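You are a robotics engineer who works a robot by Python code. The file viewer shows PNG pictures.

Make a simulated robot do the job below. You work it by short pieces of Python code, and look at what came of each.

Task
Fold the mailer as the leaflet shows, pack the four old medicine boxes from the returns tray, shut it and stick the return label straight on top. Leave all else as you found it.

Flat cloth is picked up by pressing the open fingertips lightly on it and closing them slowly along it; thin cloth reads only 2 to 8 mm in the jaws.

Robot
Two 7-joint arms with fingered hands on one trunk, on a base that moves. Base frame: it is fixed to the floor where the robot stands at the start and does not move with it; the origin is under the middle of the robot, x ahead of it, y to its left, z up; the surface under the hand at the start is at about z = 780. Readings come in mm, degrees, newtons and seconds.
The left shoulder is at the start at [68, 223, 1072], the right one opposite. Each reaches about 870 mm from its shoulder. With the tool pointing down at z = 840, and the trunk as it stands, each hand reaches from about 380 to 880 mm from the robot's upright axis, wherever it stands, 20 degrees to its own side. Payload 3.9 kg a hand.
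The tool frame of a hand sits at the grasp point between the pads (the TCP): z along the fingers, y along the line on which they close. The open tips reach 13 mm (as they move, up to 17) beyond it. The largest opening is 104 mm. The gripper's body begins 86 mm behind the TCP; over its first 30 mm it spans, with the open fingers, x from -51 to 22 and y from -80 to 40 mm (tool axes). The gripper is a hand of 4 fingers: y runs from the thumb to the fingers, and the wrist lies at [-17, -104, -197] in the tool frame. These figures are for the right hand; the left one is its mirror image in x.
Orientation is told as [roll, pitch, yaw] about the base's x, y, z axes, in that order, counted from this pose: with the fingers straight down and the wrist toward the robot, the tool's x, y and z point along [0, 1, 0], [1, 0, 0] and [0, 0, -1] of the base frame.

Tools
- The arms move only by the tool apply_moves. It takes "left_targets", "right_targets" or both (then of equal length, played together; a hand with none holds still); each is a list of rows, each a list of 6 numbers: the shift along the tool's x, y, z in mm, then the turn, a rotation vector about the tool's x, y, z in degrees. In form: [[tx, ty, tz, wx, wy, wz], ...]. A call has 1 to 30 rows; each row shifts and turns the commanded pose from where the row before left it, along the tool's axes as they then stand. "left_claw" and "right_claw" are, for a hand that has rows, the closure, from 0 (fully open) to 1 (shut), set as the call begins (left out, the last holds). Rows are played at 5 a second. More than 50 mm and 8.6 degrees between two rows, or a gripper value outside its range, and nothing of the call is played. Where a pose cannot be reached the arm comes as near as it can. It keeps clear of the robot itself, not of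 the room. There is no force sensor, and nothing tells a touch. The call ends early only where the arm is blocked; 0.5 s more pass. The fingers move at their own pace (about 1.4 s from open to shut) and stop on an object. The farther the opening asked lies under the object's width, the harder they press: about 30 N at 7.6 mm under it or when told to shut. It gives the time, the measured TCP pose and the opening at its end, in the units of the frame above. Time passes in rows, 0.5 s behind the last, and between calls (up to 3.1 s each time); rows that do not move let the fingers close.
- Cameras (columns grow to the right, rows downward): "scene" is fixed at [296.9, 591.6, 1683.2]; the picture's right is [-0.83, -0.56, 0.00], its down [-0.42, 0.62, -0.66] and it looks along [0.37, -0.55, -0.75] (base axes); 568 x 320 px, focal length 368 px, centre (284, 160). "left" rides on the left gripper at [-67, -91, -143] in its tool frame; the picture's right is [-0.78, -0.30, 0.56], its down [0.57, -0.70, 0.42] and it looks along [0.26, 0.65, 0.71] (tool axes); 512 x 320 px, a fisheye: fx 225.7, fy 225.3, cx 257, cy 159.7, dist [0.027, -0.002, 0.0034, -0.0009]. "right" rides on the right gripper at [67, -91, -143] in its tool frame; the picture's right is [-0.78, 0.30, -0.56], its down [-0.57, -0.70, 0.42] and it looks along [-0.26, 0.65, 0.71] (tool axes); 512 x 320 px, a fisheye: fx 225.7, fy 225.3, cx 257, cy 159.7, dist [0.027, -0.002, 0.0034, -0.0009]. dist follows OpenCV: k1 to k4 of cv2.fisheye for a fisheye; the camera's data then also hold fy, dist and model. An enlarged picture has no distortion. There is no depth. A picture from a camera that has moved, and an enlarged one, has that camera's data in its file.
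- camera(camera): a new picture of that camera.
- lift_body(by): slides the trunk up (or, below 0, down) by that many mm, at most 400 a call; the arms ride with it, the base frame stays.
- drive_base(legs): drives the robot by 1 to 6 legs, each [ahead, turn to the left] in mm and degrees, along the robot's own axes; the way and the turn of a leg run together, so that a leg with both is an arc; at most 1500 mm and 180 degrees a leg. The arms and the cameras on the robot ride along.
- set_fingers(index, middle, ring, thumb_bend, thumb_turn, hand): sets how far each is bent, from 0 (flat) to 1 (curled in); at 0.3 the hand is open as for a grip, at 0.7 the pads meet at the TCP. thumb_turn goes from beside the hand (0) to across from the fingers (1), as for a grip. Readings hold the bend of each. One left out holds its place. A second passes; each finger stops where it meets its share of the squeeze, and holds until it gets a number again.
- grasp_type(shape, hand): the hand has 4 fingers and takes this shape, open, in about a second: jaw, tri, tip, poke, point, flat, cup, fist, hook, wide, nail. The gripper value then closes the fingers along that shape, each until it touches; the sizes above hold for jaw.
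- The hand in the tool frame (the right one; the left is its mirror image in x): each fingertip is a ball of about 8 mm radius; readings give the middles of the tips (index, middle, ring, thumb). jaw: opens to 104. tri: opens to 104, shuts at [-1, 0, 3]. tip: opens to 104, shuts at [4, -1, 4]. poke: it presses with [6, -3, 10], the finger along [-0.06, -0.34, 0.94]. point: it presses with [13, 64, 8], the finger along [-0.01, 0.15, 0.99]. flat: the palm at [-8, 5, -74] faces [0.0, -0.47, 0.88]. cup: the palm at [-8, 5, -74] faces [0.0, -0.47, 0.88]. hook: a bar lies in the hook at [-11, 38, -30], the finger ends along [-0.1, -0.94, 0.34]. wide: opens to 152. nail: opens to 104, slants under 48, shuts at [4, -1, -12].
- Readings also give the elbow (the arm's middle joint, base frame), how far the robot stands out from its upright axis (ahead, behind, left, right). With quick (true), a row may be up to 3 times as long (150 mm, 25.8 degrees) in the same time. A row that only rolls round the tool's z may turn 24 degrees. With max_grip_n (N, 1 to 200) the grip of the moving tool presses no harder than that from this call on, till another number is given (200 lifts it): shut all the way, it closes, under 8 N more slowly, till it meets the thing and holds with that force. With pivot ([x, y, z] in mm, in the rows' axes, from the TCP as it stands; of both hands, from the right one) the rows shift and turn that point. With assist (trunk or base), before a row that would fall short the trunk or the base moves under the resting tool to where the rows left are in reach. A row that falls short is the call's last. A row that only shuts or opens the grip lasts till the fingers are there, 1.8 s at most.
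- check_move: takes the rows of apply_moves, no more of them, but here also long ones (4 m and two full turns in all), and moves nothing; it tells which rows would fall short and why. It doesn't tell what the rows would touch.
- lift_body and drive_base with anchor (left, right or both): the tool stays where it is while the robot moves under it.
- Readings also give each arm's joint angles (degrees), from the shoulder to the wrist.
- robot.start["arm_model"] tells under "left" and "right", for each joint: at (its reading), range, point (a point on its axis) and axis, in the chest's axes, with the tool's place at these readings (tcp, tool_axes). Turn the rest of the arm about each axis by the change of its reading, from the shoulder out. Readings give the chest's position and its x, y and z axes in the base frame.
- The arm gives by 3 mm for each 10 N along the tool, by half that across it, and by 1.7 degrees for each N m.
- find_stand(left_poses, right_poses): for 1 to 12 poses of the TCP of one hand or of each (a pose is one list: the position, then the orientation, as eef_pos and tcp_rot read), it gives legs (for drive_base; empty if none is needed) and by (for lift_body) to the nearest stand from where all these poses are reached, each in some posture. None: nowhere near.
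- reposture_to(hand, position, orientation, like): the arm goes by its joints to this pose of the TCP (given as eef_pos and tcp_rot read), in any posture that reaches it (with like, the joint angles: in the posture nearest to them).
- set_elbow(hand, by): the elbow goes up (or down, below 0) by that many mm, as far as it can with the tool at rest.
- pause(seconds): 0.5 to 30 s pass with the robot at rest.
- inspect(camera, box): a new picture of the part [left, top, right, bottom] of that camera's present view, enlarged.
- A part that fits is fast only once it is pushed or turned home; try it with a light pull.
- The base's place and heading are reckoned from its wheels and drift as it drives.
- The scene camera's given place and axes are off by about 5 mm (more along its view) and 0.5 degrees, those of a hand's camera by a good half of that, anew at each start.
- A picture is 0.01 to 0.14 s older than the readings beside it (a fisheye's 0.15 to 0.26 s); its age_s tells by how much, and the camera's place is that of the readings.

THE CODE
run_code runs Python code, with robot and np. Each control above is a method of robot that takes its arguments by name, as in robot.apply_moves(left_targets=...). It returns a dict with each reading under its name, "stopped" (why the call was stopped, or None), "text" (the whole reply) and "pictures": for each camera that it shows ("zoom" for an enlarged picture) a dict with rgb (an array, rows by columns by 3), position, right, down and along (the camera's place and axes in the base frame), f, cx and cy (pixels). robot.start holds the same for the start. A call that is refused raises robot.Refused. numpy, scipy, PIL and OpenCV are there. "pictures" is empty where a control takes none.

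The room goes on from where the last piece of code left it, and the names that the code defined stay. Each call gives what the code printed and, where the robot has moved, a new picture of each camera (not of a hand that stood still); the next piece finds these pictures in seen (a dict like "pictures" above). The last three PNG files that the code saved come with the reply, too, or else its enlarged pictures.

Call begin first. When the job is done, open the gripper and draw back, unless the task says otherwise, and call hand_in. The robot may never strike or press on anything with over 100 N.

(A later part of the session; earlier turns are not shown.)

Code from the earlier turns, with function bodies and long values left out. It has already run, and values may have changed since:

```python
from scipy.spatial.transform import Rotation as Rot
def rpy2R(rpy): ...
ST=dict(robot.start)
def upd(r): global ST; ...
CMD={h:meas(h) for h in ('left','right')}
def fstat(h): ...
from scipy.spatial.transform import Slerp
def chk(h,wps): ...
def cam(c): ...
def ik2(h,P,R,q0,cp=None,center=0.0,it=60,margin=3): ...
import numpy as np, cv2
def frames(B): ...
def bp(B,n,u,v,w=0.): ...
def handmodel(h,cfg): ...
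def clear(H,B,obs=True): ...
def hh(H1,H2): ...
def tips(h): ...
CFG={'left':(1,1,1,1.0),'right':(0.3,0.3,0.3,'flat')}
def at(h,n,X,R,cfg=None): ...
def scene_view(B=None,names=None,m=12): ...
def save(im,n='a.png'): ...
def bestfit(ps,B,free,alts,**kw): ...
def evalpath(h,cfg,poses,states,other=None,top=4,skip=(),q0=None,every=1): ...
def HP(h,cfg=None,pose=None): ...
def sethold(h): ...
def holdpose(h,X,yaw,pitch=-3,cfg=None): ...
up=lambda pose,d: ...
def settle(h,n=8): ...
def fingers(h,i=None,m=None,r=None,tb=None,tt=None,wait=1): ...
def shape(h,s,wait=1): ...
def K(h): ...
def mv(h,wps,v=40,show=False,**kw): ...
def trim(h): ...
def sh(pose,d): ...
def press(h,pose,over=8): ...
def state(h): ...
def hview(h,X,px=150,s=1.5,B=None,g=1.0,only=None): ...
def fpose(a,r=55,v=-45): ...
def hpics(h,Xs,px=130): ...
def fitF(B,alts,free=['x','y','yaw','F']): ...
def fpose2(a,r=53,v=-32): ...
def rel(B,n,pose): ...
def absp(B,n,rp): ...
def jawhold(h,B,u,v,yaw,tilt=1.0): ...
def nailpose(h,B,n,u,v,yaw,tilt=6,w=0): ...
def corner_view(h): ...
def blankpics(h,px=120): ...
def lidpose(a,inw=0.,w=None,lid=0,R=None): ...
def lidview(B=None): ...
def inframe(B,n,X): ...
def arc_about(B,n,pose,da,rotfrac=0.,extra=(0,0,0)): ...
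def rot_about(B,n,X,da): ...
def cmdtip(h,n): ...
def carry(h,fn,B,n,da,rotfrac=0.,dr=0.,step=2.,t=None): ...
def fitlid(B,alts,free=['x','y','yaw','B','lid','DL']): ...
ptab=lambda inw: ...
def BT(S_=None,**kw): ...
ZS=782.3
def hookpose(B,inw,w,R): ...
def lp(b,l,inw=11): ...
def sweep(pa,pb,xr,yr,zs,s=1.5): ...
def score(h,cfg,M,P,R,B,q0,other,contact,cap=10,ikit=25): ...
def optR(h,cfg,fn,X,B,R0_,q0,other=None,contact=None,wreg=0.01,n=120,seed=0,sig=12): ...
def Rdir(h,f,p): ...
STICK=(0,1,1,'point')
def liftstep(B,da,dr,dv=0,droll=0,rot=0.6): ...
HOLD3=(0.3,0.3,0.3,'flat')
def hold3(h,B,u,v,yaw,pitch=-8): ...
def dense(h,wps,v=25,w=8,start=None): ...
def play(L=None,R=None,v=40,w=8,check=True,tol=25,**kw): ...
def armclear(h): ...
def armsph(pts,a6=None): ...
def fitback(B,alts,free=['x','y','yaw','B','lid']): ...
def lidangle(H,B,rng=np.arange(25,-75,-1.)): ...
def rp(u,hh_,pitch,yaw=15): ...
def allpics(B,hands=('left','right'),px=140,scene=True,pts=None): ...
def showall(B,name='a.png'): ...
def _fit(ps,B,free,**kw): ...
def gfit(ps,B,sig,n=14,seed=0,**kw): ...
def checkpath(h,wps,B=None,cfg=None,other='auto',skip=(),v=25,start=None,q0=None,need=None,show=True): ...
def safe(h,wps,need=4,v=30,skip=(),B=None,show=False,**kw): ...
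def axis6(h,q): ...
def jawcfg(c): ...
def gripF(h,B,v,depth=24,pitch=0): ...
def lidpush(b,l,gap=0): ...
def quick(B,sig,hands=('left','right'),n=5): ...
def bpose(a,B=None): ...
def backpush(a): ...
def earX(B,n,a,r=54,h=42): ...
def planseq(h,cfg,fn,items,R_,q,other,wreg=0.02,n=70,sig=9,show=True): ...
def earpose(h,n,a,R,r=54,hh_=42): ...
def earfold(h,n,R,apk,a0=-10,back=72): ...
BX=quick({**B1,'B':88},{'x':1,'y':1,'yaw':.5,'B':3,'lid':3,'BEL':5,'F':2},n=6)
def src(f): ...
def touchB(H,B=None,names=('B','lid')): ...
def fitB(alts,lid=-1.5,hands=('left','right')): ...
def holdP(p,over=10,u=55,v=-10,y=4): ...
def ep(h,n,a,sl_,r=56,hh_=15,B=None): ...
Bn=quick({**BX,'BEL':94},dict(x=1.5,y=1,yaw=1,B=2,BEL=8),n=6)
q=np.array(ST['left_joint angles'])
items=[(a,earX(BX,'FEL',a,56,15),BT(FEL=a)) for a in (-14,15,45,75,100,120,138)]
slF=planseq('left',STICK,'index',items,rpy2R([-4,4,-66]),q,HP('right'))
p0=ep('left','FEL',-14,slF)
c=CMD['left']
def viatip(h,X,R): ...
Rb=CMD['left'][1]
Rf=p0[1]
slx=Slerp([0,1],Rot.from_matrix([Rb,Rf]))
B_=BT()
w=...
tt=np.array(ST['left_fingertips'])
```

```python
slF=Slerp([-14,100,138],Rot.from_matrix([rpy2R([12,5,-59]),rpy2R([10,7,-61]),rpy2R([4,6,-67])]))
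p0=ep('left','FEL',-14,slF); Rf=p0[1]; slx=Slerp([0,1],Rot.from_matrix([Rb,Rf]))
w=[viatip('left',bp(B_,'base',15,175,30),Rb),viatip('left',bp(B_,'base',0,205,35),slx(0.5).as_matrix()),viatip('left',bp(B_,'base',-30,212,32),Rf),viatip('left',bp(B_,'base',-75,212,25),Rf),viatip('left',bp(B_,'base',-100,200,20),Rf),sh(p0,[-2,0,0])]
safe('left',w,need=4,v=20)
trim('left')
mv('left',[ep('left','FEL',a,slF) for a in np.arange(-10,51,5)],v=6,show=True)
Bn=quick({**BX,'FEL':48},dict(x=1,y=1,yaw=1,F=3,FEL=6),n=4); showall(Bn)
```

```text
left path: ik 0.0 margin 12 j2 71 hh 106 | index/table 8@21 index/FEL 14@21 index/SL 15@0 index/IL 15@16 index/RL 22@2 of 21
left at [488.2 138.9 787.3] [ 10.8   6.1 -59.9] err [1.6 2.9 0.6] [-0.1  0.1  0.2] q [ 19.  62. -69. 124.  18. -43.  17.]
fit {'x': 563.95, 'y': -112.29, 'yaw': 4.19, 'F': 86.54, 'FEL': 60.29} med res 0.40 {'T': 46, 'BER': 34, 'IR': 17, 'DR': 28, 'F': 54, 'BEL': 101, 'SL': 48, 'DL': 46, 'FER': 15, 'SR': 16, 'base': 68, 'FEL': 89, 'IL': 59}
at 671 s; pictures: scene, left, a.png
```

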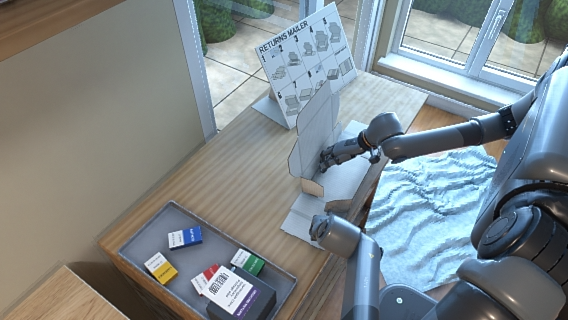

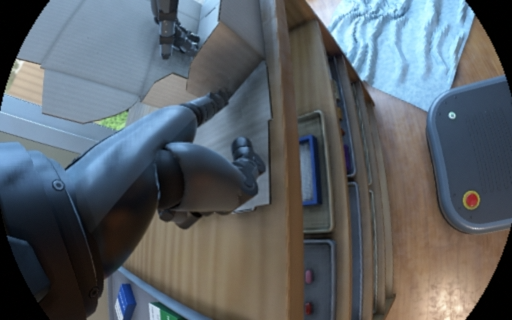

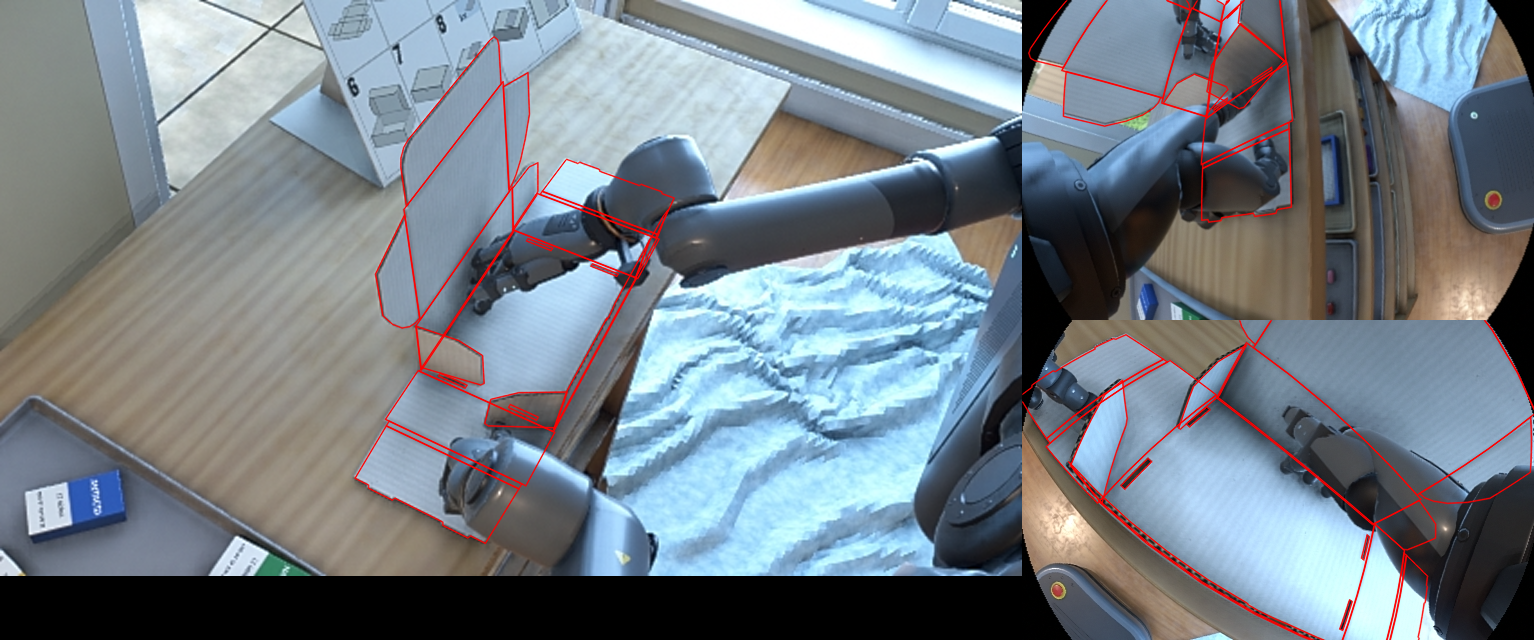

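```python
print(np.round(inframe(BT(Bn),'FEL',tips('left')[0]),1), np.round(tips('left')[0],1), np.round(earX(BX,'FEL',50,56,15),1))
mv('left',[ep('left','FEL',a,slF) for a in np.arange(55,126,5)],v=8,show=True)
Bn=quick({**BX,'FEL':130},dict(x=1,y=1,yaw=1,F=3,FEL=6),n=5); showall(Bn)
print(np.round(inframe(BT(Bn),'FEL',tips('left')[0]),1))
```

```text
[-90.9 171.2 -18. ] [519.5  41.4 800.4] [515.5  40.1 798.6]
left at [512.   75.9 785.4] [  5.9   6.5 -65. ] err [1.9 2.8 0.1] [ 0.   0.2 -0. ] q [ 29.  52. -72. 117.  31. -46.  11.]
fit {'x': 563.76, 'y': -112.6, 'yaw': 4.24, 'F': 77.14, 'FEL': 124.4} med res 0.45 {'T': 45, 'BER': 44, 'IR': 37, 'DR': 28, 'F': 69, 'FEL': 83, 'BEL': 68, 'SL': 35, 'DL': 43, 'FER': 16, 'base': 58, 'IL': 70, 'SR': 12}
[-86.8 175.7 -12.6]
at 675 s; pictures: scene, left, a.png
```

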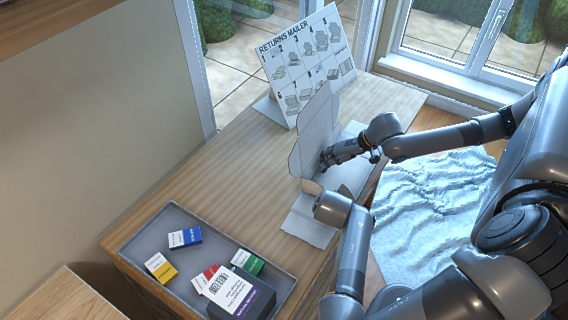

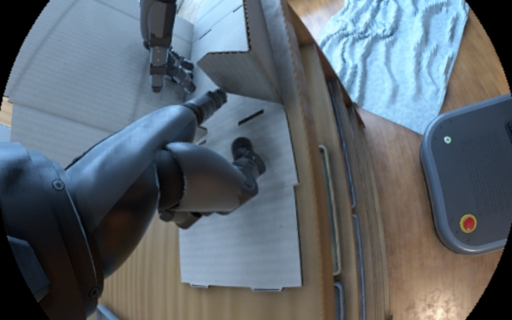

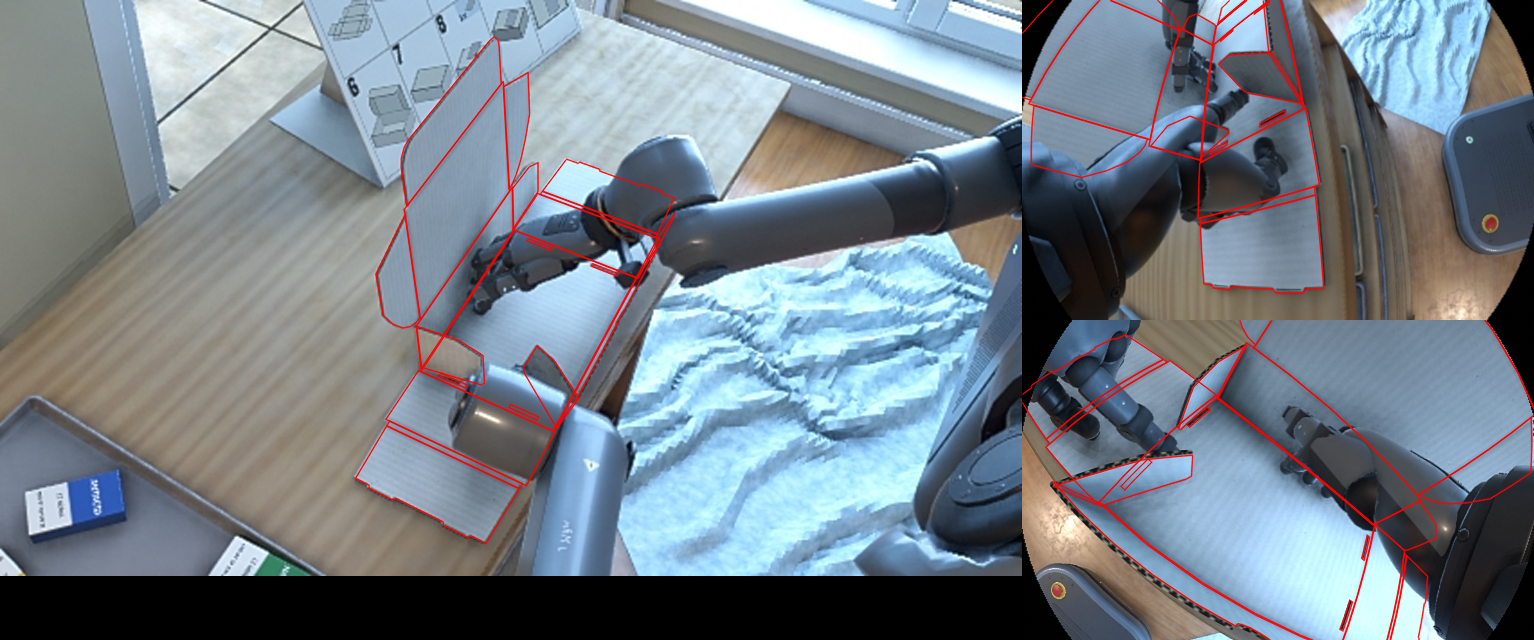

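```python
Bq={**Bn}
w=[at('left','index',earX({**Bq,'F':f},'FEL',a,r,15)+[-2,-2.5,0]+frames(BT({**Bq,'F':f,'FEL':a}))['FEL'][0][:,2]*-2,slF(min(a,138)).as_matrix()) for a,f,r in [(127,77,60),(131,76,58),(135,75,57),(137,74.5,57)]]
mv('left',w,v=4,show=True)
Bn=quick({**Bq,'FEL':136,'F':74},dict(x=1,y=1,yaw=1,F=3,FEL=4),n=3); showall(Bn)
print(np.round(inframe(BT(Bn),'FEL',tips('left')[0]),1))
```

```text
left at [501.4  66.4 786.6] [  4.2   6.1 -66.7] err [1.3 1.8 0.8] [ 0.1 -0.   0.1] q [ 29.  52. -73. 118.  34. -46.  10.]
fit {'x': 563.34, 'y': -112.45, 'yaw': 3.98, 'F': 80.43, 'FEL': 134.48} med res 0.54 {'T': 62, 'BER': 58, 'IR': 63, 'DR': 48, 'F': 99, 'FEL': 59, 'BEL': 67, 'SL': 35, 'DL': 45, 'FER': 35, 'SR': 35, 'base': 71, 'IL': 73}
[-90.9 168.4  -8.1]
at 677 s; pictures: scene, left, a.png
```

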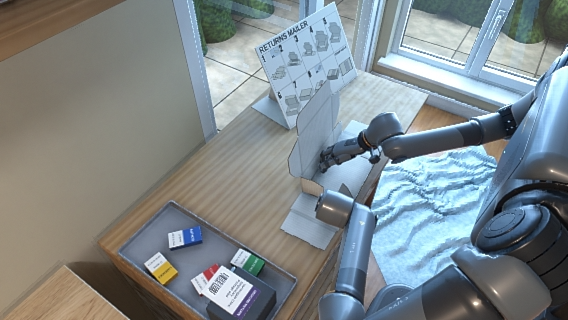

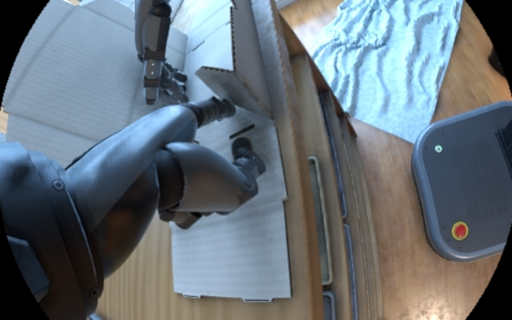

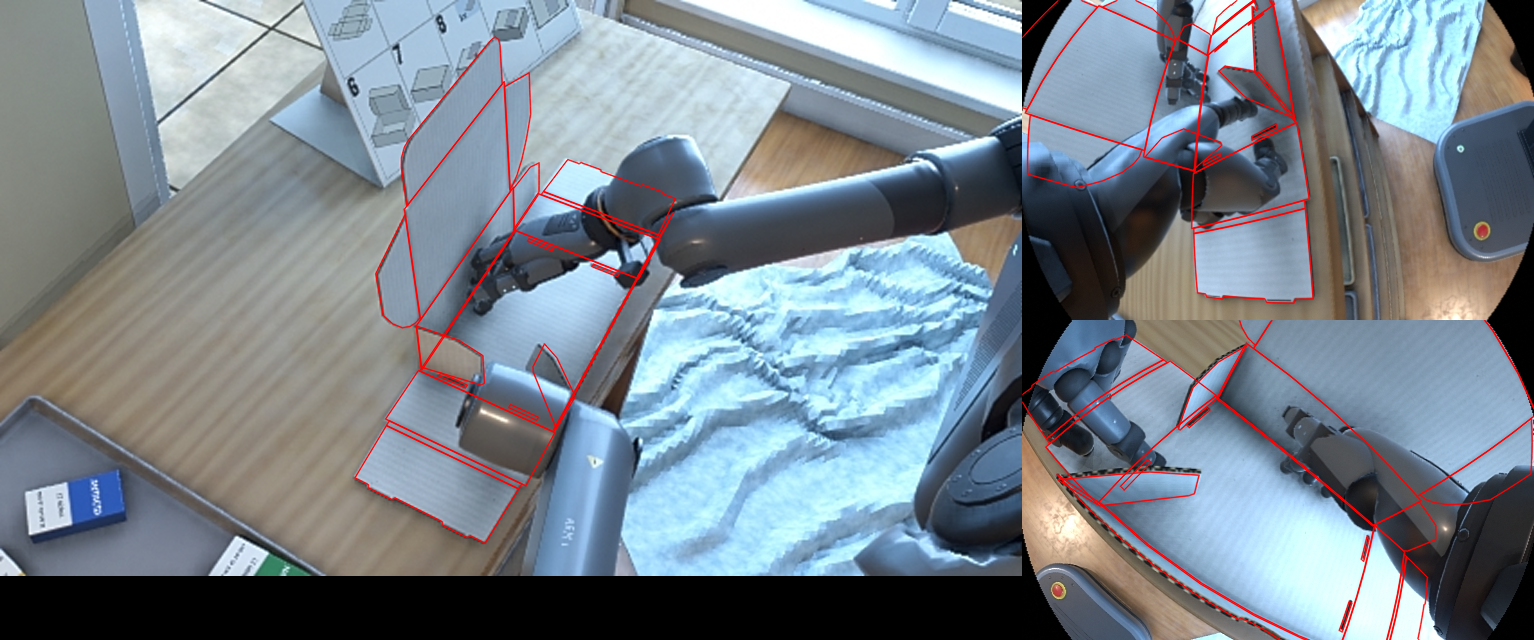

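```python
mv('left',[sh(ep('left','FEL',a,slF,hh_=17),[-2,0,0]) for a in np.arange(130,57,-6)],v=12)
upd(robot.pause(seconds=1.5))
Bn=quick({**Bn,'FEL':92,'F':85},dict(x=1,y=1,yaw=1,F=3,FEL=8,BEL=2),n=6); showall(Bn)
```

```text
fit {'x': 563.84, 'y': -112.31, 'yaw': 4.18, 'F': 80.89, 'FEL': 94.37, 'BEL': 94.2} med res 0.42 {'T': 47, 'BER': 34, 'IR': 17, 'DR': 29, 'F': 46, 'FEL': 97, 'BEL': 103, 'SL': 44, 'DL': 45, 'FER': 4, 'SR': 7, 'base': 84, 'IL': 62}
at 681 s; pictures: scene, left, a.png
```

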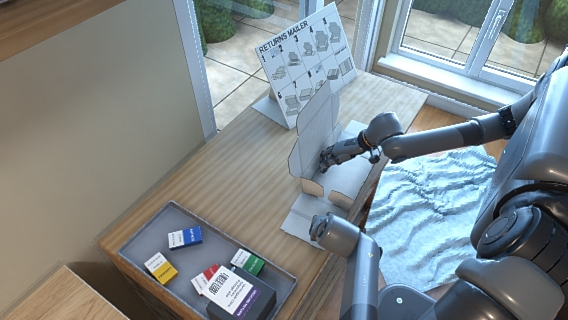

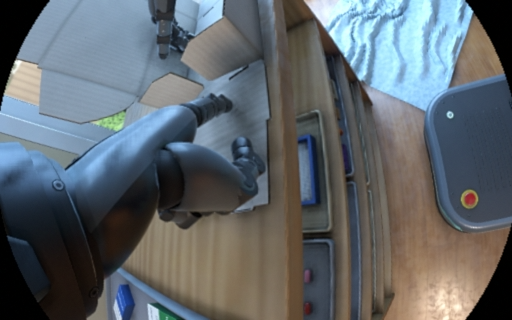

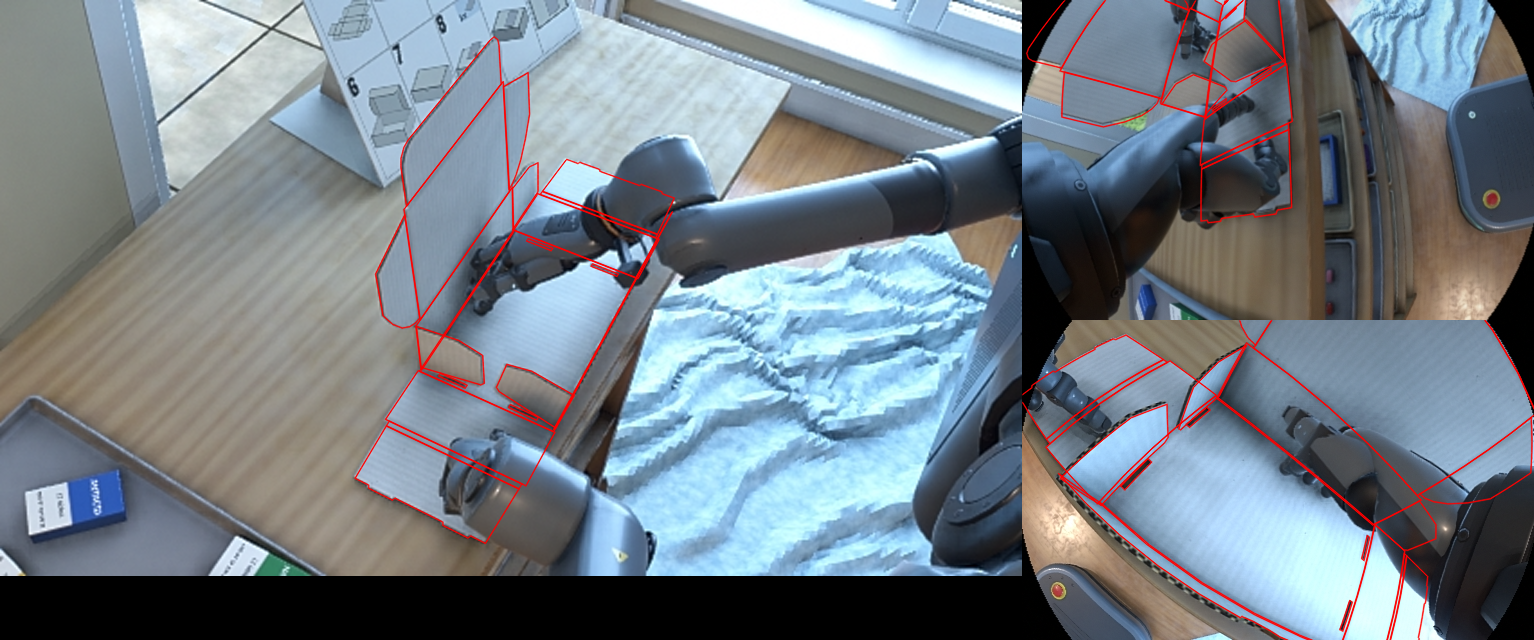

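```python
BX.update(Bn)
c=CMD['left']
safe('left',[sh(c,[0,20,15]),sh(c,[40,50,70]),sh(c,[80,60,110])],need=3,v=25)
mv('right',[holdP(p) for p in np.arange(4,-5,-2)],v=5,w=2)
mv('right',[sh(holdP(-5,-8),[-2,0,0]),sh(holdP(-5,-25),[-15,0,0])],v=8)
Bn=quick(BX,dict(x=1,y=1,yaw=1,F=2,B=4),n=5); showall(Bn)
```

```text
left path: ik 0.0 margin 14 j2 72 hh 134 | index/SL 12@0 index/table 15@0 index/RL 19@0 thumb/IL 20@0 thumb/table 21@0 of 10
fit {'x': 563.6, 'y': -111.56, 'yaw': 4.31, 'F': 80.7, 'B': 83.22} med res 0.41 {'T': 51, 'BER': 48, 'IR': 27, 'DR': 35, 'F': 73, 'FEL': 112, 'BEL': 120, 'DL': 78, 'FER': 11, 'SR': 12, 'SL': 68, 'base': 105, 'IL': 85}
at 687 s; pictures: scene, right, left, a.png
```

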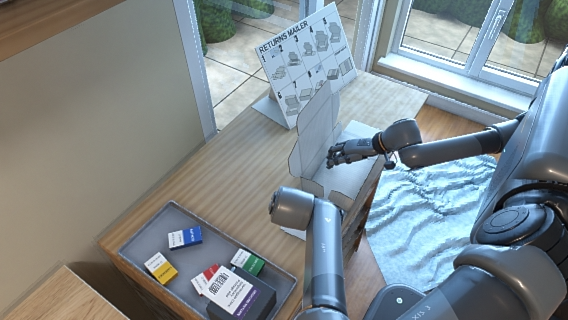

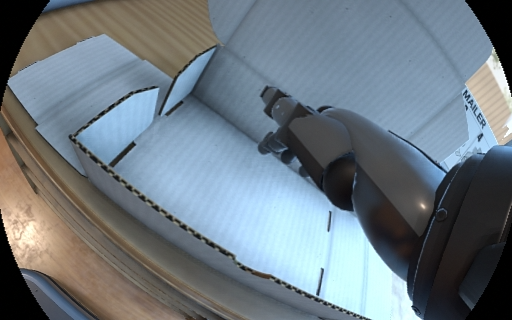

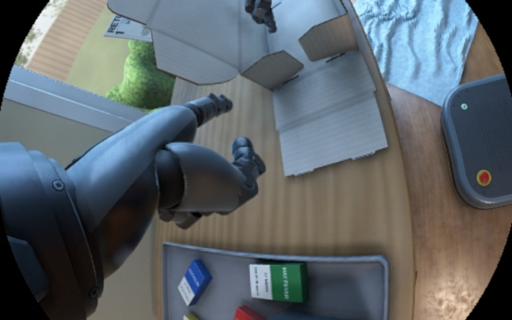

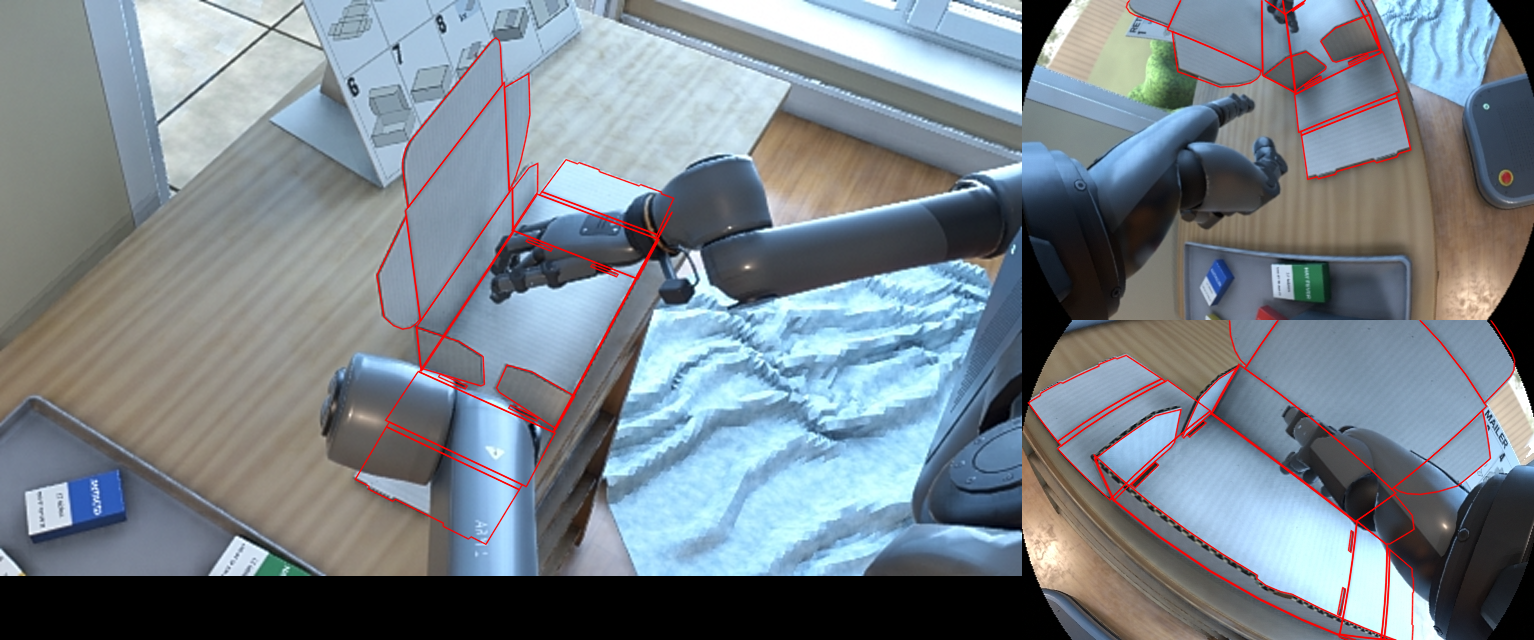

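```python
BX.update(Bn)
def holdPL(p,over=10,u=55,v=10,y=-8): return up(hold3('left',BT(),u,v,BX['yaw']+y,p),-over)
for y in (-4,-10,-16):
    hp=holdPL(3,0,y=y); H=HP('left',HOLD3,hp)
    q,e,pts,mg=ik2('left',*hp,np.array([37,35,-53,92,34,-54,29.]),center=0.1)
    c=clear(H,BT()); print(y,touchB(H),np.round(q),round(e,1),round(mg),np.round([H[f][-1,2]-8-ZS for f in('index','middle','ring')],1),sorted([(round(d),a) for a,d in c.items() if a[1] not in('base','table')])[:4])
HL=HP('left',HOLD3,holdPL(3,0,y=-10))
q=np.array([37,35,-53,92,34,-54,29.])
items=[(a,earX(BX,'BER',a,56,15),BT(BER=a)) for a in (-14,15,45,75,100,125,140)]
slBR=planseq('right',STICK,'index',items,rpy2R([45,38,52]),q,HL)
items=[(a,earX(BX,'FER',a,56,15),BT(FER=a,BER=94)) for a in (-14,15,45,75,100,120,138)]
slFR=planseq('right',STICK,'index',items,rpy2R([-10,7,68]),np.array([14,60,-69,124,5,-38,23.]),HL)
```

```text
-4 (np.float64(94.0), 'middle') [ 19.   1. -61.  85. -14. -77.  71.] 0.0 24 [ 1.9 -0.3  1.7] [(8, ('middle', 'B')), (10, ('ring', 'B')), (14, ('index', 'B')), (16, ('middle', 'lid'))]
-10 (np.float64(93.5), 'middle') [ 20.   4. -62.  88. -10. -74.  66.] 0.0 27 [ 1.9 -0.3  1.7] [(7, ('ring', 'B')), (8, ('middle', 'B')), (16, ('index', 'B')), (16, ('middle', 'lid'))]
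-16 (np.float64(93.5), 'middle') [ 21.   8. -62.  91.  -6. -71.  61.] 0.0 31 [ 1.9 -0.3  1.7] [(5, ('ring', 'B')), (8, ('middle', 'B')), (16, ('middle', 'lid')), (18, ('ring', 'lid'))]
-14 1 [(9.9, 'index', 'BER'), 130.0, 0.0, 19.0] rpy [36. 45. 49.] [ 52.  40. -50.  41.  87. -96. -21.]
15 0 [(10.0, 'index_tip', 'BER'), 125.0, 0.0, 20.0] rpy [36. 45. 49.] [ 45.  49. -48.  58.  89. -95. -14.]
45 0 [(10.0, 'index_tip', 'BER'), 112.0, 0.0, 22.0] rpy [36. 45. 49.] [ 40.  55. -48.  71.  92. -93.  -9.]
75 0 [(10.0, 'index_tip', 'BER'), 90.0, 0.0, 24.0] rpy [36. 45. 49.] [ 38.  59. -49.  81.  94. -91.  -3.]
100 0 [(10.0, 'index', 'BER'), 69.0, 0.0, 26.0] rpy [38. 43. 49.] [ 36.  59. -49.  84.  96. -89.  -1.]
125 2 [(9.1, 'index', 'BER'), 48.0, 0.0, 32.0] rpy [39. 37. 47.] [ 31.  59. -45.  87.  97. -83.  -0.]
140 2 [(9.3, 'index', 'BER'), 38.0, 0.0, 40.0] rpy [39. 30. 40.] [ 24.  60. -40.  92.  96. -75.   1.]
-14 1 [(9.5, 'index_tip', 'table'), 166.0, 0.0, 34.0] rpy [-20.   3.  61.] [-25.  88. -35. 110.  -8.   5.  29.]
15 0 [(10.0, 'index_tip', 'FER'), 158.0, 0.0, 37.0] rpy [-20.   3.  61.] [-13.  90. -44. 107.  -6.   6.  31.]
45 0 [(10.0, 'index_tip', 'FER'), 136.0, 0.0, 37.0] rpy [-20.   3.  61.] [  0.  90. -56. 107.  -7.   5.  36.]
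75 0 [(10.0, 'index_tip', 'FER'), 108.0, 0.0, 36.0] rpy [-20.   3.  61.] [ 11.  90. -66. 108.  -9.   1.  40.]
100 0 [(9.6, 'index', 'FER'), 87.0, 0.0, 38.0] rpy [-18.   1.  64.] [ 20.  88. -74. 106. -10.   4.  42.]
120 1 [(9.4, 'index', 'FER'), 75.0, 0.0, 43.0] rpy [-13.   0.  69.] [ 32.  86. -85. 101. -17.  13.  52.]
138 2 [(9.3, 'index', 'FER'), 69.0, 0.0, 47.0] rpy [-6.  1. 70.] [ 36.  84. -88.  97. -28.  21.  68.]
at 687 s; pictures: none, as the robot has not moved
```

```python
c=CMD['right']
pR=(np.array([560,-340,930.]),rpy2R([20,10,30]))
safe('right',[sh(c,[0,0,50]),sh(c,[0,-20,100]),(np.array([545,-240,930.]),rpy2R([10,2,20])),pR],need=6,v=30,show=True)
shape('right','point'); fingers('right',i=0); CFG['right']=STICK; fstat('right')
c=CMD['left']; print(np.round(c[0]))
pL=(np.array([560,120,925.]),rpy2R([-3.5,0,-10]))
safe('left',[up(c,15),pL],need=10,v=30,show=True)
shape('left','flat'); fingers('left',0.3,0.3,0.3); CFG['left']=HOLD3; fstat('left')
showall(BX)
```

```text
right path: ik 0.0 margin 7 j2 95 hh 156 | ring/B 29@0 middle/B 30@0 middle/lid 31@0 ring/lid 32@2 index/B 33@0 of 21
right at [ 562.6 -340.5  930.1] [20.   9.9 30.1] err [ 2.6 -0.5  0.1] [ 0.1 -0.1  0.1] q [  0.  67.  -4. 108.  90. -70.  -7.]
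right w 50.6 bend [0.01, 1.0, 1.0, 0.99, 0.88] tips [[15.8, 95.1, -24.2], [-11.5, -6.8, -56.0], [-30.7, -9.9, -60.8], [17.5, 30.3, -25.6]]
[567. 196. 895.]
left path: ik 0.0 margin 11 j2 79 hh 354 | index/DL 20@5 thumb/DL 64@7 index/lid 79@5 middle/DL 79@7 palm/DL 89@7 of 7
left at [563.3 121.5 925.7] [ -3.7   0.  -10. ] err [3.3 1.5 0.7] [-0.2  0.  -0. ] q [ 26.  61. -56. 133.  20. -69.  69.]
left w 42.6 bend [0.3, 0.3, 0.3, 0.76, 0.0] tips [[-12.3, 58.3, 3.5], [10.0, 60.4, 3.9], [35.5, 59.7, 0.0], [-40.3, 55.9, -46.8]]
at 703 s; pictures: scene, right, left, a.png
```

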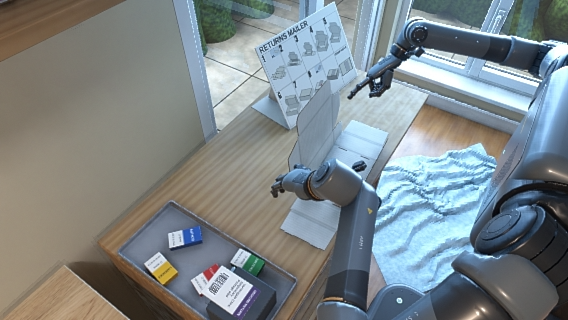

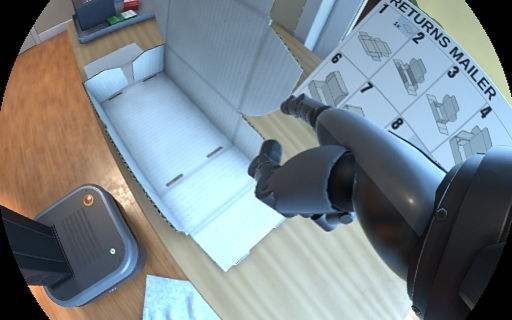

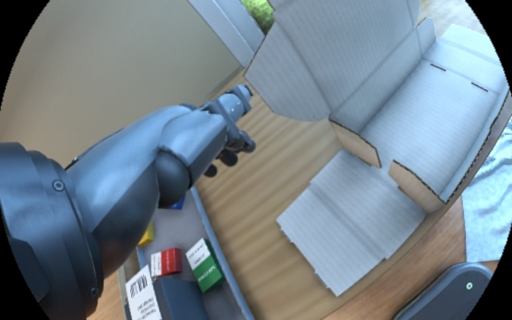

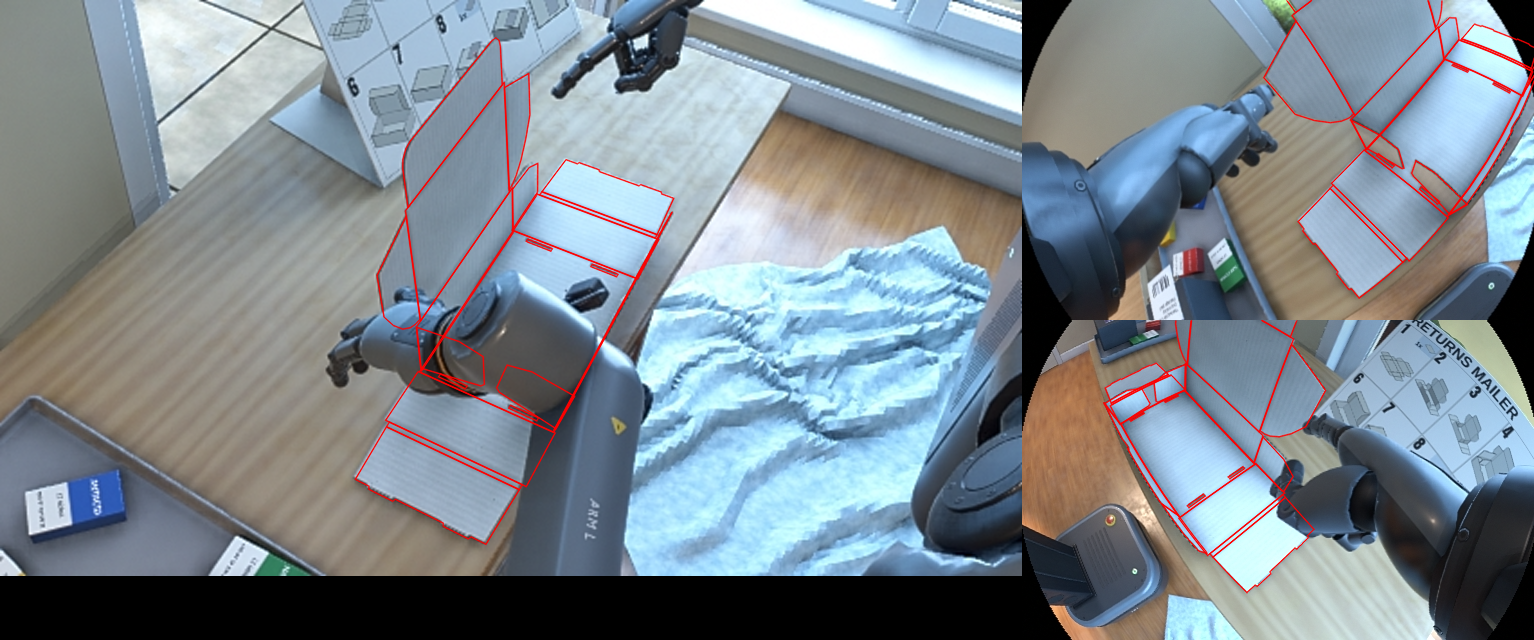

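```python
hp=holdPL(0,0,y=-10)
safe('left',[(np.array([535,60,905.]),hp[1]),(np.array([535,-60,900.]),hp[1]),sh(hp,[-8,0,70]),up(hp,14)],need=4,v=30,show=True)
trim('left'); mv('left',[up(hp,-10)],v=4,show=True)
mv('left',[holdPL(p,11,y=-10) for p in (2,4)],v=5,w=2,show=True)
print(np.round(tips('left'),1)); fstat('left')
Bn=quick(BX,dict(x=1,y=1,yaw=1,F=2,B=2),n=2); showall(Bn)
```

```text
left path: ik 0.0 margin 11 j2 56 hh 130 | ring/B 9@21 middle/B 11@21 middle/base 14@21 middle/lid 14@21 ring/base 16@21 of 21
left at [ 559.  -102.6  810.8] [-3.7  0.3 -5.8] err [ 2.1 -0.4  2.1] [-0.2  0.3 -0.1] q [ 38.  16. -78.  94.   3. -74.  86.]
left at [ 557.2 -100.5  792.9] [-3.  -2.6 -5.2] err [0.3 1.7 8.2] [ 0.3 -2.6  0.5] q [ 36.  15. -80.  90.  -2. -73.  89.]
left at [ 559.2 -100.8  795. ] [-3.   1.3 -5.2] err [1.8 1.4 7.2] [ 0.2 -2.7  0.5] q [ 37.  15. -78.  90.   3. -74.  86.]
[[ 615.8 -117.9  791. ]
 [ 618.9  -95.7  791.4]
 [ 621.8  -70.9  791.8]
 [ 612.5 -143.6  842.6]]
left w 42.2 bend [0.3, 0.3, 0.3, 0.76, 0.0] tips [[-11.7, 58.0, 3.3], [10.6, 59.1, 1.7], [35.5, 59.7, 0.0], [-40.3, 55.9, -46.8]]
fit {'x': 564.93, 'y': -113.15, 'yaw': 4.21, 'F': 79.68, 'B': 83.47} med res 0.60 {'T': 49, 'BER': 120, 'IR': 147, 'DR': 87, 'FEL': 60, 'BEL': 46, 'SL': 19, 'DL': 41, 'base': 151, 'IL': 54, 'F': 59, 'FER': 81, 'SR': 51}
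at 710 s; pictures: scene, left, a.png
```

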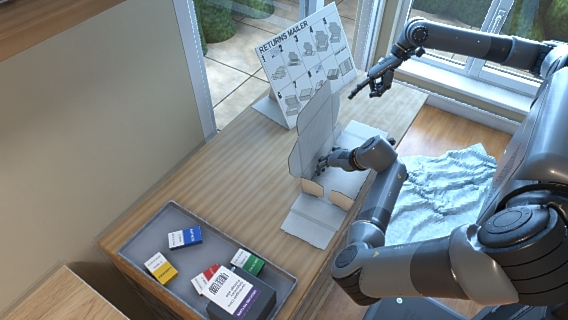

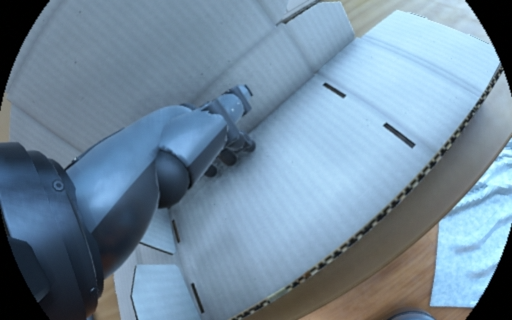

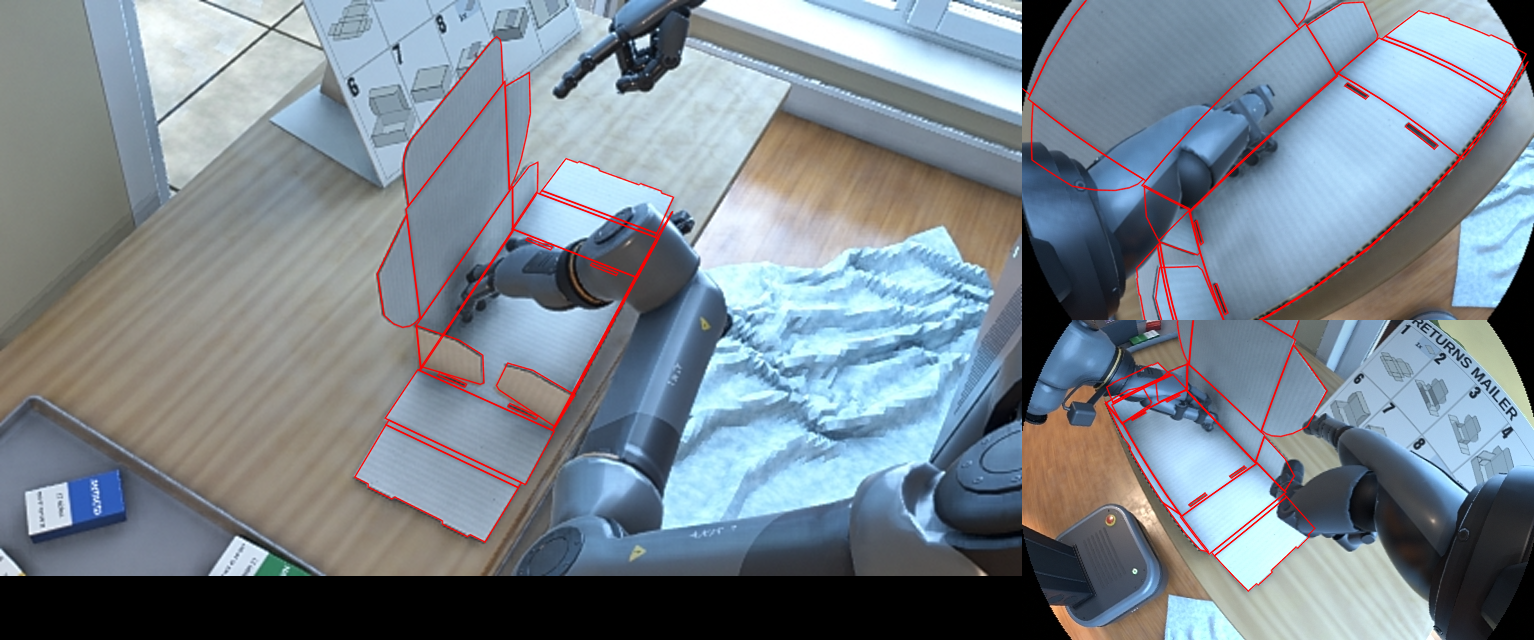

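```python
BX.update({k:Bn[k] for k in('x','y','yaw','B')})
slBR=Slerp([-14,100,125,140],Rot.from_matrix([rpy2R([44,37,50]),rpy2R([44,37,50]),rpy2R([42,34,46]),rpy2R([40,30,40])]))
p0=ep('right','BER',-14,slBR)
w=[sh(p0,[0,-55,100]),sh(p0,[8,-25,40]),sh(p0,[3,0,0])]
safe('right',w,need=3,v=25,show=True)
trim('right'); print(np.round(tips('right')[0],1), np.round(earX(BX,'BER',-14,56,15),1))
mv('right',[ep('right','BER',a,slBR) for a in np.arange(-10,46,5)],v=6,show=True)
Bn=quick({**BX,'BER':45},dict(x=1,y=1,yaw=1,B=3,BER=6),n=4); showall(Bn)
print(np.round(inframe(BT(Bn),'BER',tips('right')[0]),1))
```

```text
right path: ik 9.9 margin 7 j2 68 hh 128 | index/table 6@13 thumb/BER 14@13 index/BER 15@10 index/SR 20@13 index/DR 21@0 of 13
Traceback (most recent call last):
  File "code129", line 5, in <module>
    safe('right',w,need=3,v=25,show=True)
    ~~~~^^^^^^^^^^^^^^^^^^^^^^^^^^^^^^^^^
  File "code91", line 15, in safe
    checkpath(h,wps,B=B,skip=skip,need=need,v=15); return mv(h,wps,v=v,show=show,**kw)
    ~~~~~~~~~^^^^^^^^^^^^^^^^^^^^^^^^^^^^^^^^^^^^
  File "code91", line 12, in checkpath
    if need is not None and ((ws and ws[0][1][0]<need) or mh<12 or me>3): raise RuntimeError('path not clear')
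                                                                          ^^^^^^^^^^^^^^^^^^^^^^^^^^^^^^^^^^^^
RuntimeError: path not clear
at 710 s; pictures: none, as the robot has not moved
```

```python
q0=np.array(ST['right_joint angles'])
for r in ([44,37,50],[36,45,49],[40,30,45],[40,25,40],[35,30,50],[38,22,32],[30,30,55]):
    R=rpy2R(r); out=[]
    for a in (-14,30,90):
        P,R=at('right','index',earX(BX,'BER',a,56,15),R)
        p,q_,info=score('right',STICK,handmodel('right',STICK),P,R,BT(BER=a),q0,HP('left'),{'index':2},ikit=60)
        qq,e,pts,mg=ik2('right',P,R,q0,center=0.1)
        out.append((float(info[0][0]),)+info[0][1:]+(float(info[2]),info[3],round(np.linalg.norm(pts[5]-pts[1]))))
    P,R=at('right','index',earX(BX,'BER',-14,56,15),R)
    print(r,out,chk('right',[sh((P,R),[0,-55,100]),(P,R)])[:60])
```

```text
[44, 37, 50] [(8.1, 'index', 'BER', 7.2, 18, 643), (9.1, 'index_tip', 'BER', 0.0, 18, 616), (9.1, 'index_tip', 'BER', 0.0, 25, 569)] right hand would fall short: row 2 (row 2: the arm is stretc
[36, 45, 49] [(9.7, 'index_tip', 'BER', 0.0, 17, 639), (9.0, 'index_tip', 'BER', 0.0, 20, 602), (9.0, 'index_tip', 'BER', 0.0, 25, 556)] every row is in reach
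right fingertips at the last pose, as 
[40, 30, 45] [(4.3, 'index', 'BER', 0.0, 22, 630), (9.0, 'index_tip', 'BER', 0.0, 25, 597), (9.1, 'index_tip', 'BER', 0.0, 32, 549)] every row is in reach
right fingertips at the last pose, as 
[40, 25, 40] [(2.2, 'index', 'BER', 0.0, 26, 617), (9.1, 'index_tip', 'BER', 0.0, 29, 585), (9.1, 'index_tip', 'BER', 0.0, 36, 538)] every row is in reach
right fingertips at the last pose, as 
[35, 30, 50] [(4.5, 'index', 'BER', 0.0, 23, 631), (8.9, 'index_tip', 'BER', 0.0, 26, 596), (9.1, 'index_tip', 'BER', 0.0, 32, 549)] every row is in reach
right fingertips at the last pose, as 
[38, 22, 32] [(-1.0, 'index', 'BER', 0.0, 34, 591), (9.1, 'index_tip', 'BER', 0.0, 37, 560), (9.0, 'index_tip', 'BER', 0.0, 43, 513)] every row is in reach
right fingertips at the last pose, as 
[30, 30, 55] [(4.2, 'index', 'BER', 0.0, 24, 629), (8.9, 'index_tip', 'BER', 0.0, 27, 594), (9.2, 'index_tip', 'BER', 0.0, 33, 547)] every row is in reach
right fingertips at the last pose, as
at 710 s; pictures: scene
```

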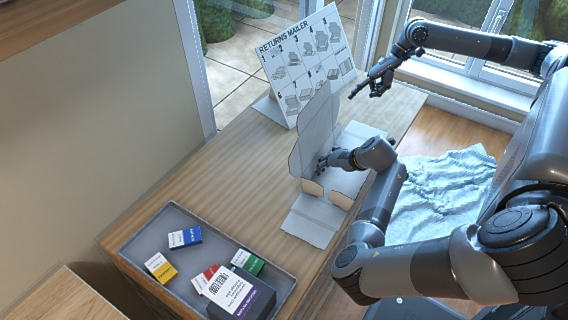

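```python
slBR=Slerp([-14,30,100,125,140],Rot.from_matrix([rpy2R([37,33,47]),rpy2R([38,33,47]),rpy2R([42,35,48]),rpy2R([42,34,46]),rpy2R([40,30,40])]))
p0=ep('right','BER',-14,slBR)
w=[sh(p0,[-10,-60,100]),sh(p0,[0,-30,40]),sh(p0,[1,0,0])]
safe('right',w,need=3,v=25,show=True)
trim('right'); print(np.round(tips('right')[0],1), np.round(earX(BX,'BER',-14,56,15),1))
mv('right',[ep('right','BER',a,slBR) for a in np.arange(-10,46,5)],v=6,show=True)
Bn=quick({**BX,'BER':45},dict(x=1,y=1,yaw=1,B=3,BER=6),n=4); showall(Bn)
print(np.round(inframe(BT(Bn),'BER',tips('right')[0]),1))
```

```text
right path: ik 0.0 margin 15 j2 68 hh 127 | index/table 6@13 index/BER 8@10 thumb/BER 18@13 index/SR 18@13 ring/IR 23@13 of 13
right at [ 610.5 -338.1  822.4] [36.8 33.  46.8] err [1.1 0.8 1.1] [-0.1 -0.1 -0.1] q [ 43.  42. -34.  46.  84. -93. -26.]
[ 675.8 -272.7  793.1] [ 674.9 -270.5  793.7]
right at [ 550.9 -339.5  826.5] [38.8 33.7 47.1] err [-1.8 -3.3 -1.9] [-0.2  0.2 -0.1] q [ 28.  51. -30.  70.  88. -93. -16.]
fit {'x': 565.64, 'y': -113.4, 'yaw': 4.43, 'B': 85.61, 'BER': 42.57} med res 0.68 {'T': 19, 'BER': 122, 'IR': 73, 'DR': 18, 'FEL': 54, 'BEL': 45, 'SL': 23, 'DL': 4, 'base': 151, 'IL': 42, 'F': 93, 'FER': 86, 'SR': 23}
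[  89.5 -169.2   -9.9]
at 718 s; pictures: scene, right, a.png
```

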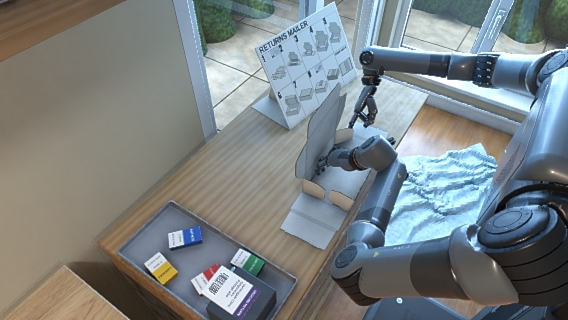

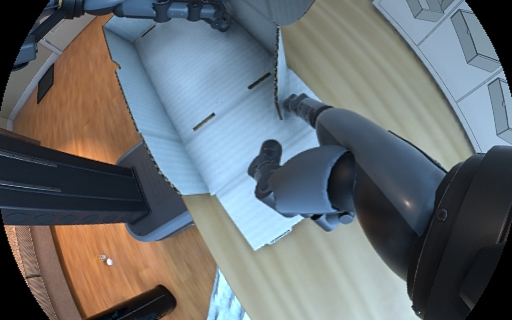

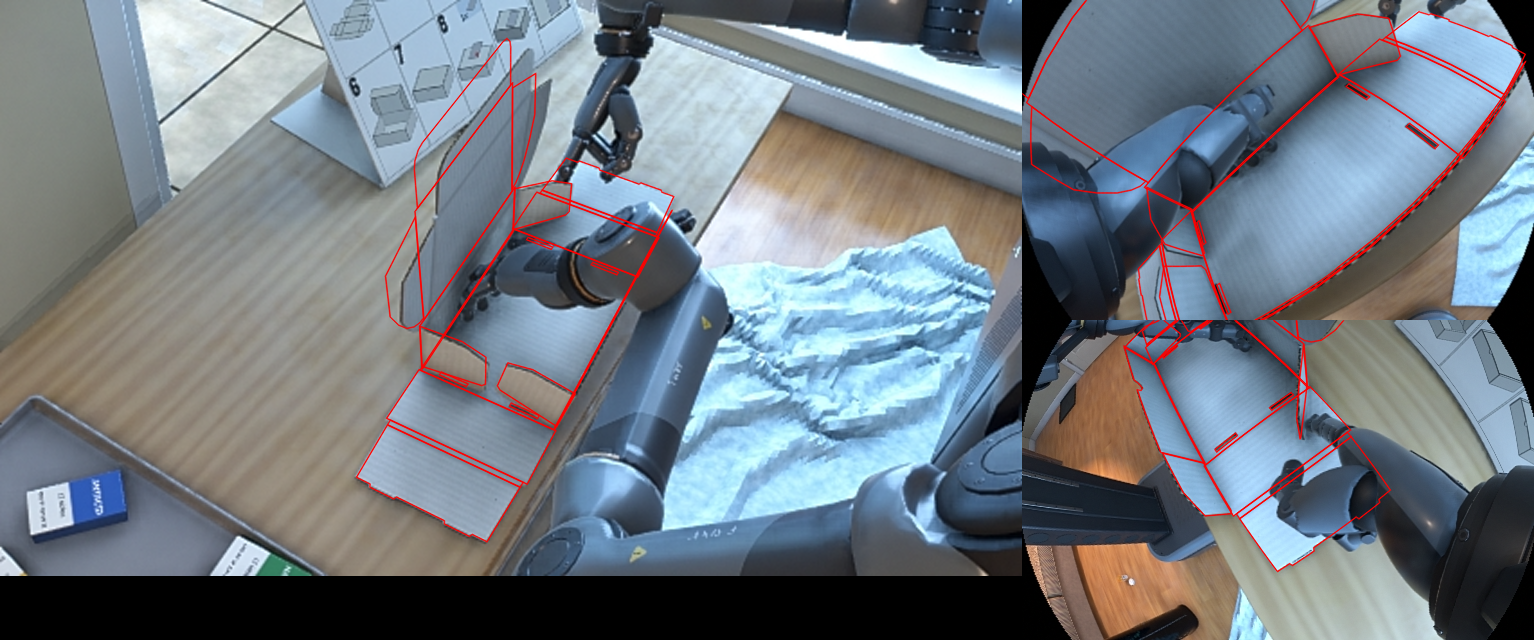

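```python
BX['BER']=43
Bn=fitB([86,88,90,92,94])
mv('left',[holdPL(p,11,y=-10) for p in (6,8,10)],v=5,w=2,show=True)
Bn=fitB([82,84,86,88,90]); showall(Bn)
```

```text
fit {'x': 565.89, 'y': -113.13, 'yaw': 4.46, 'B': 90.93} med res 0.74 {'T': 49, 'BER': 111, 'IR': 77, 'DR': 64, 'FEL': 54, 'BEL': 54, 'SL': 23, 'DL': 29, 'base': 149, 'IL': 42, 'F': 95, 'FER': 80, 'SR': 23}
left at [ 561.6 -102.1  804.6] [-2.8  7.2 -5. ] err [ 1.6  1.8 10.6] [ 0.4 -2.9  0.7] q [ 39.  14. -75.  90.  12. -77.  81.]
fit {'x': 566.14, 'y': -112.13, 'yaw': 4.36, 'B': 88.1} med res 0.64 {'T': 44, 'BER': 116, 'IR': 66, 'DR': 59, 'FEL': 93, 'BEL': 72, 'SL': 14, 'DL': 29, 'base': 172, 'IL': 58, 'F': 104, 'FER': 89, 'SR': 4}
at 719 s; pictures: scene, right, left, a.png
```

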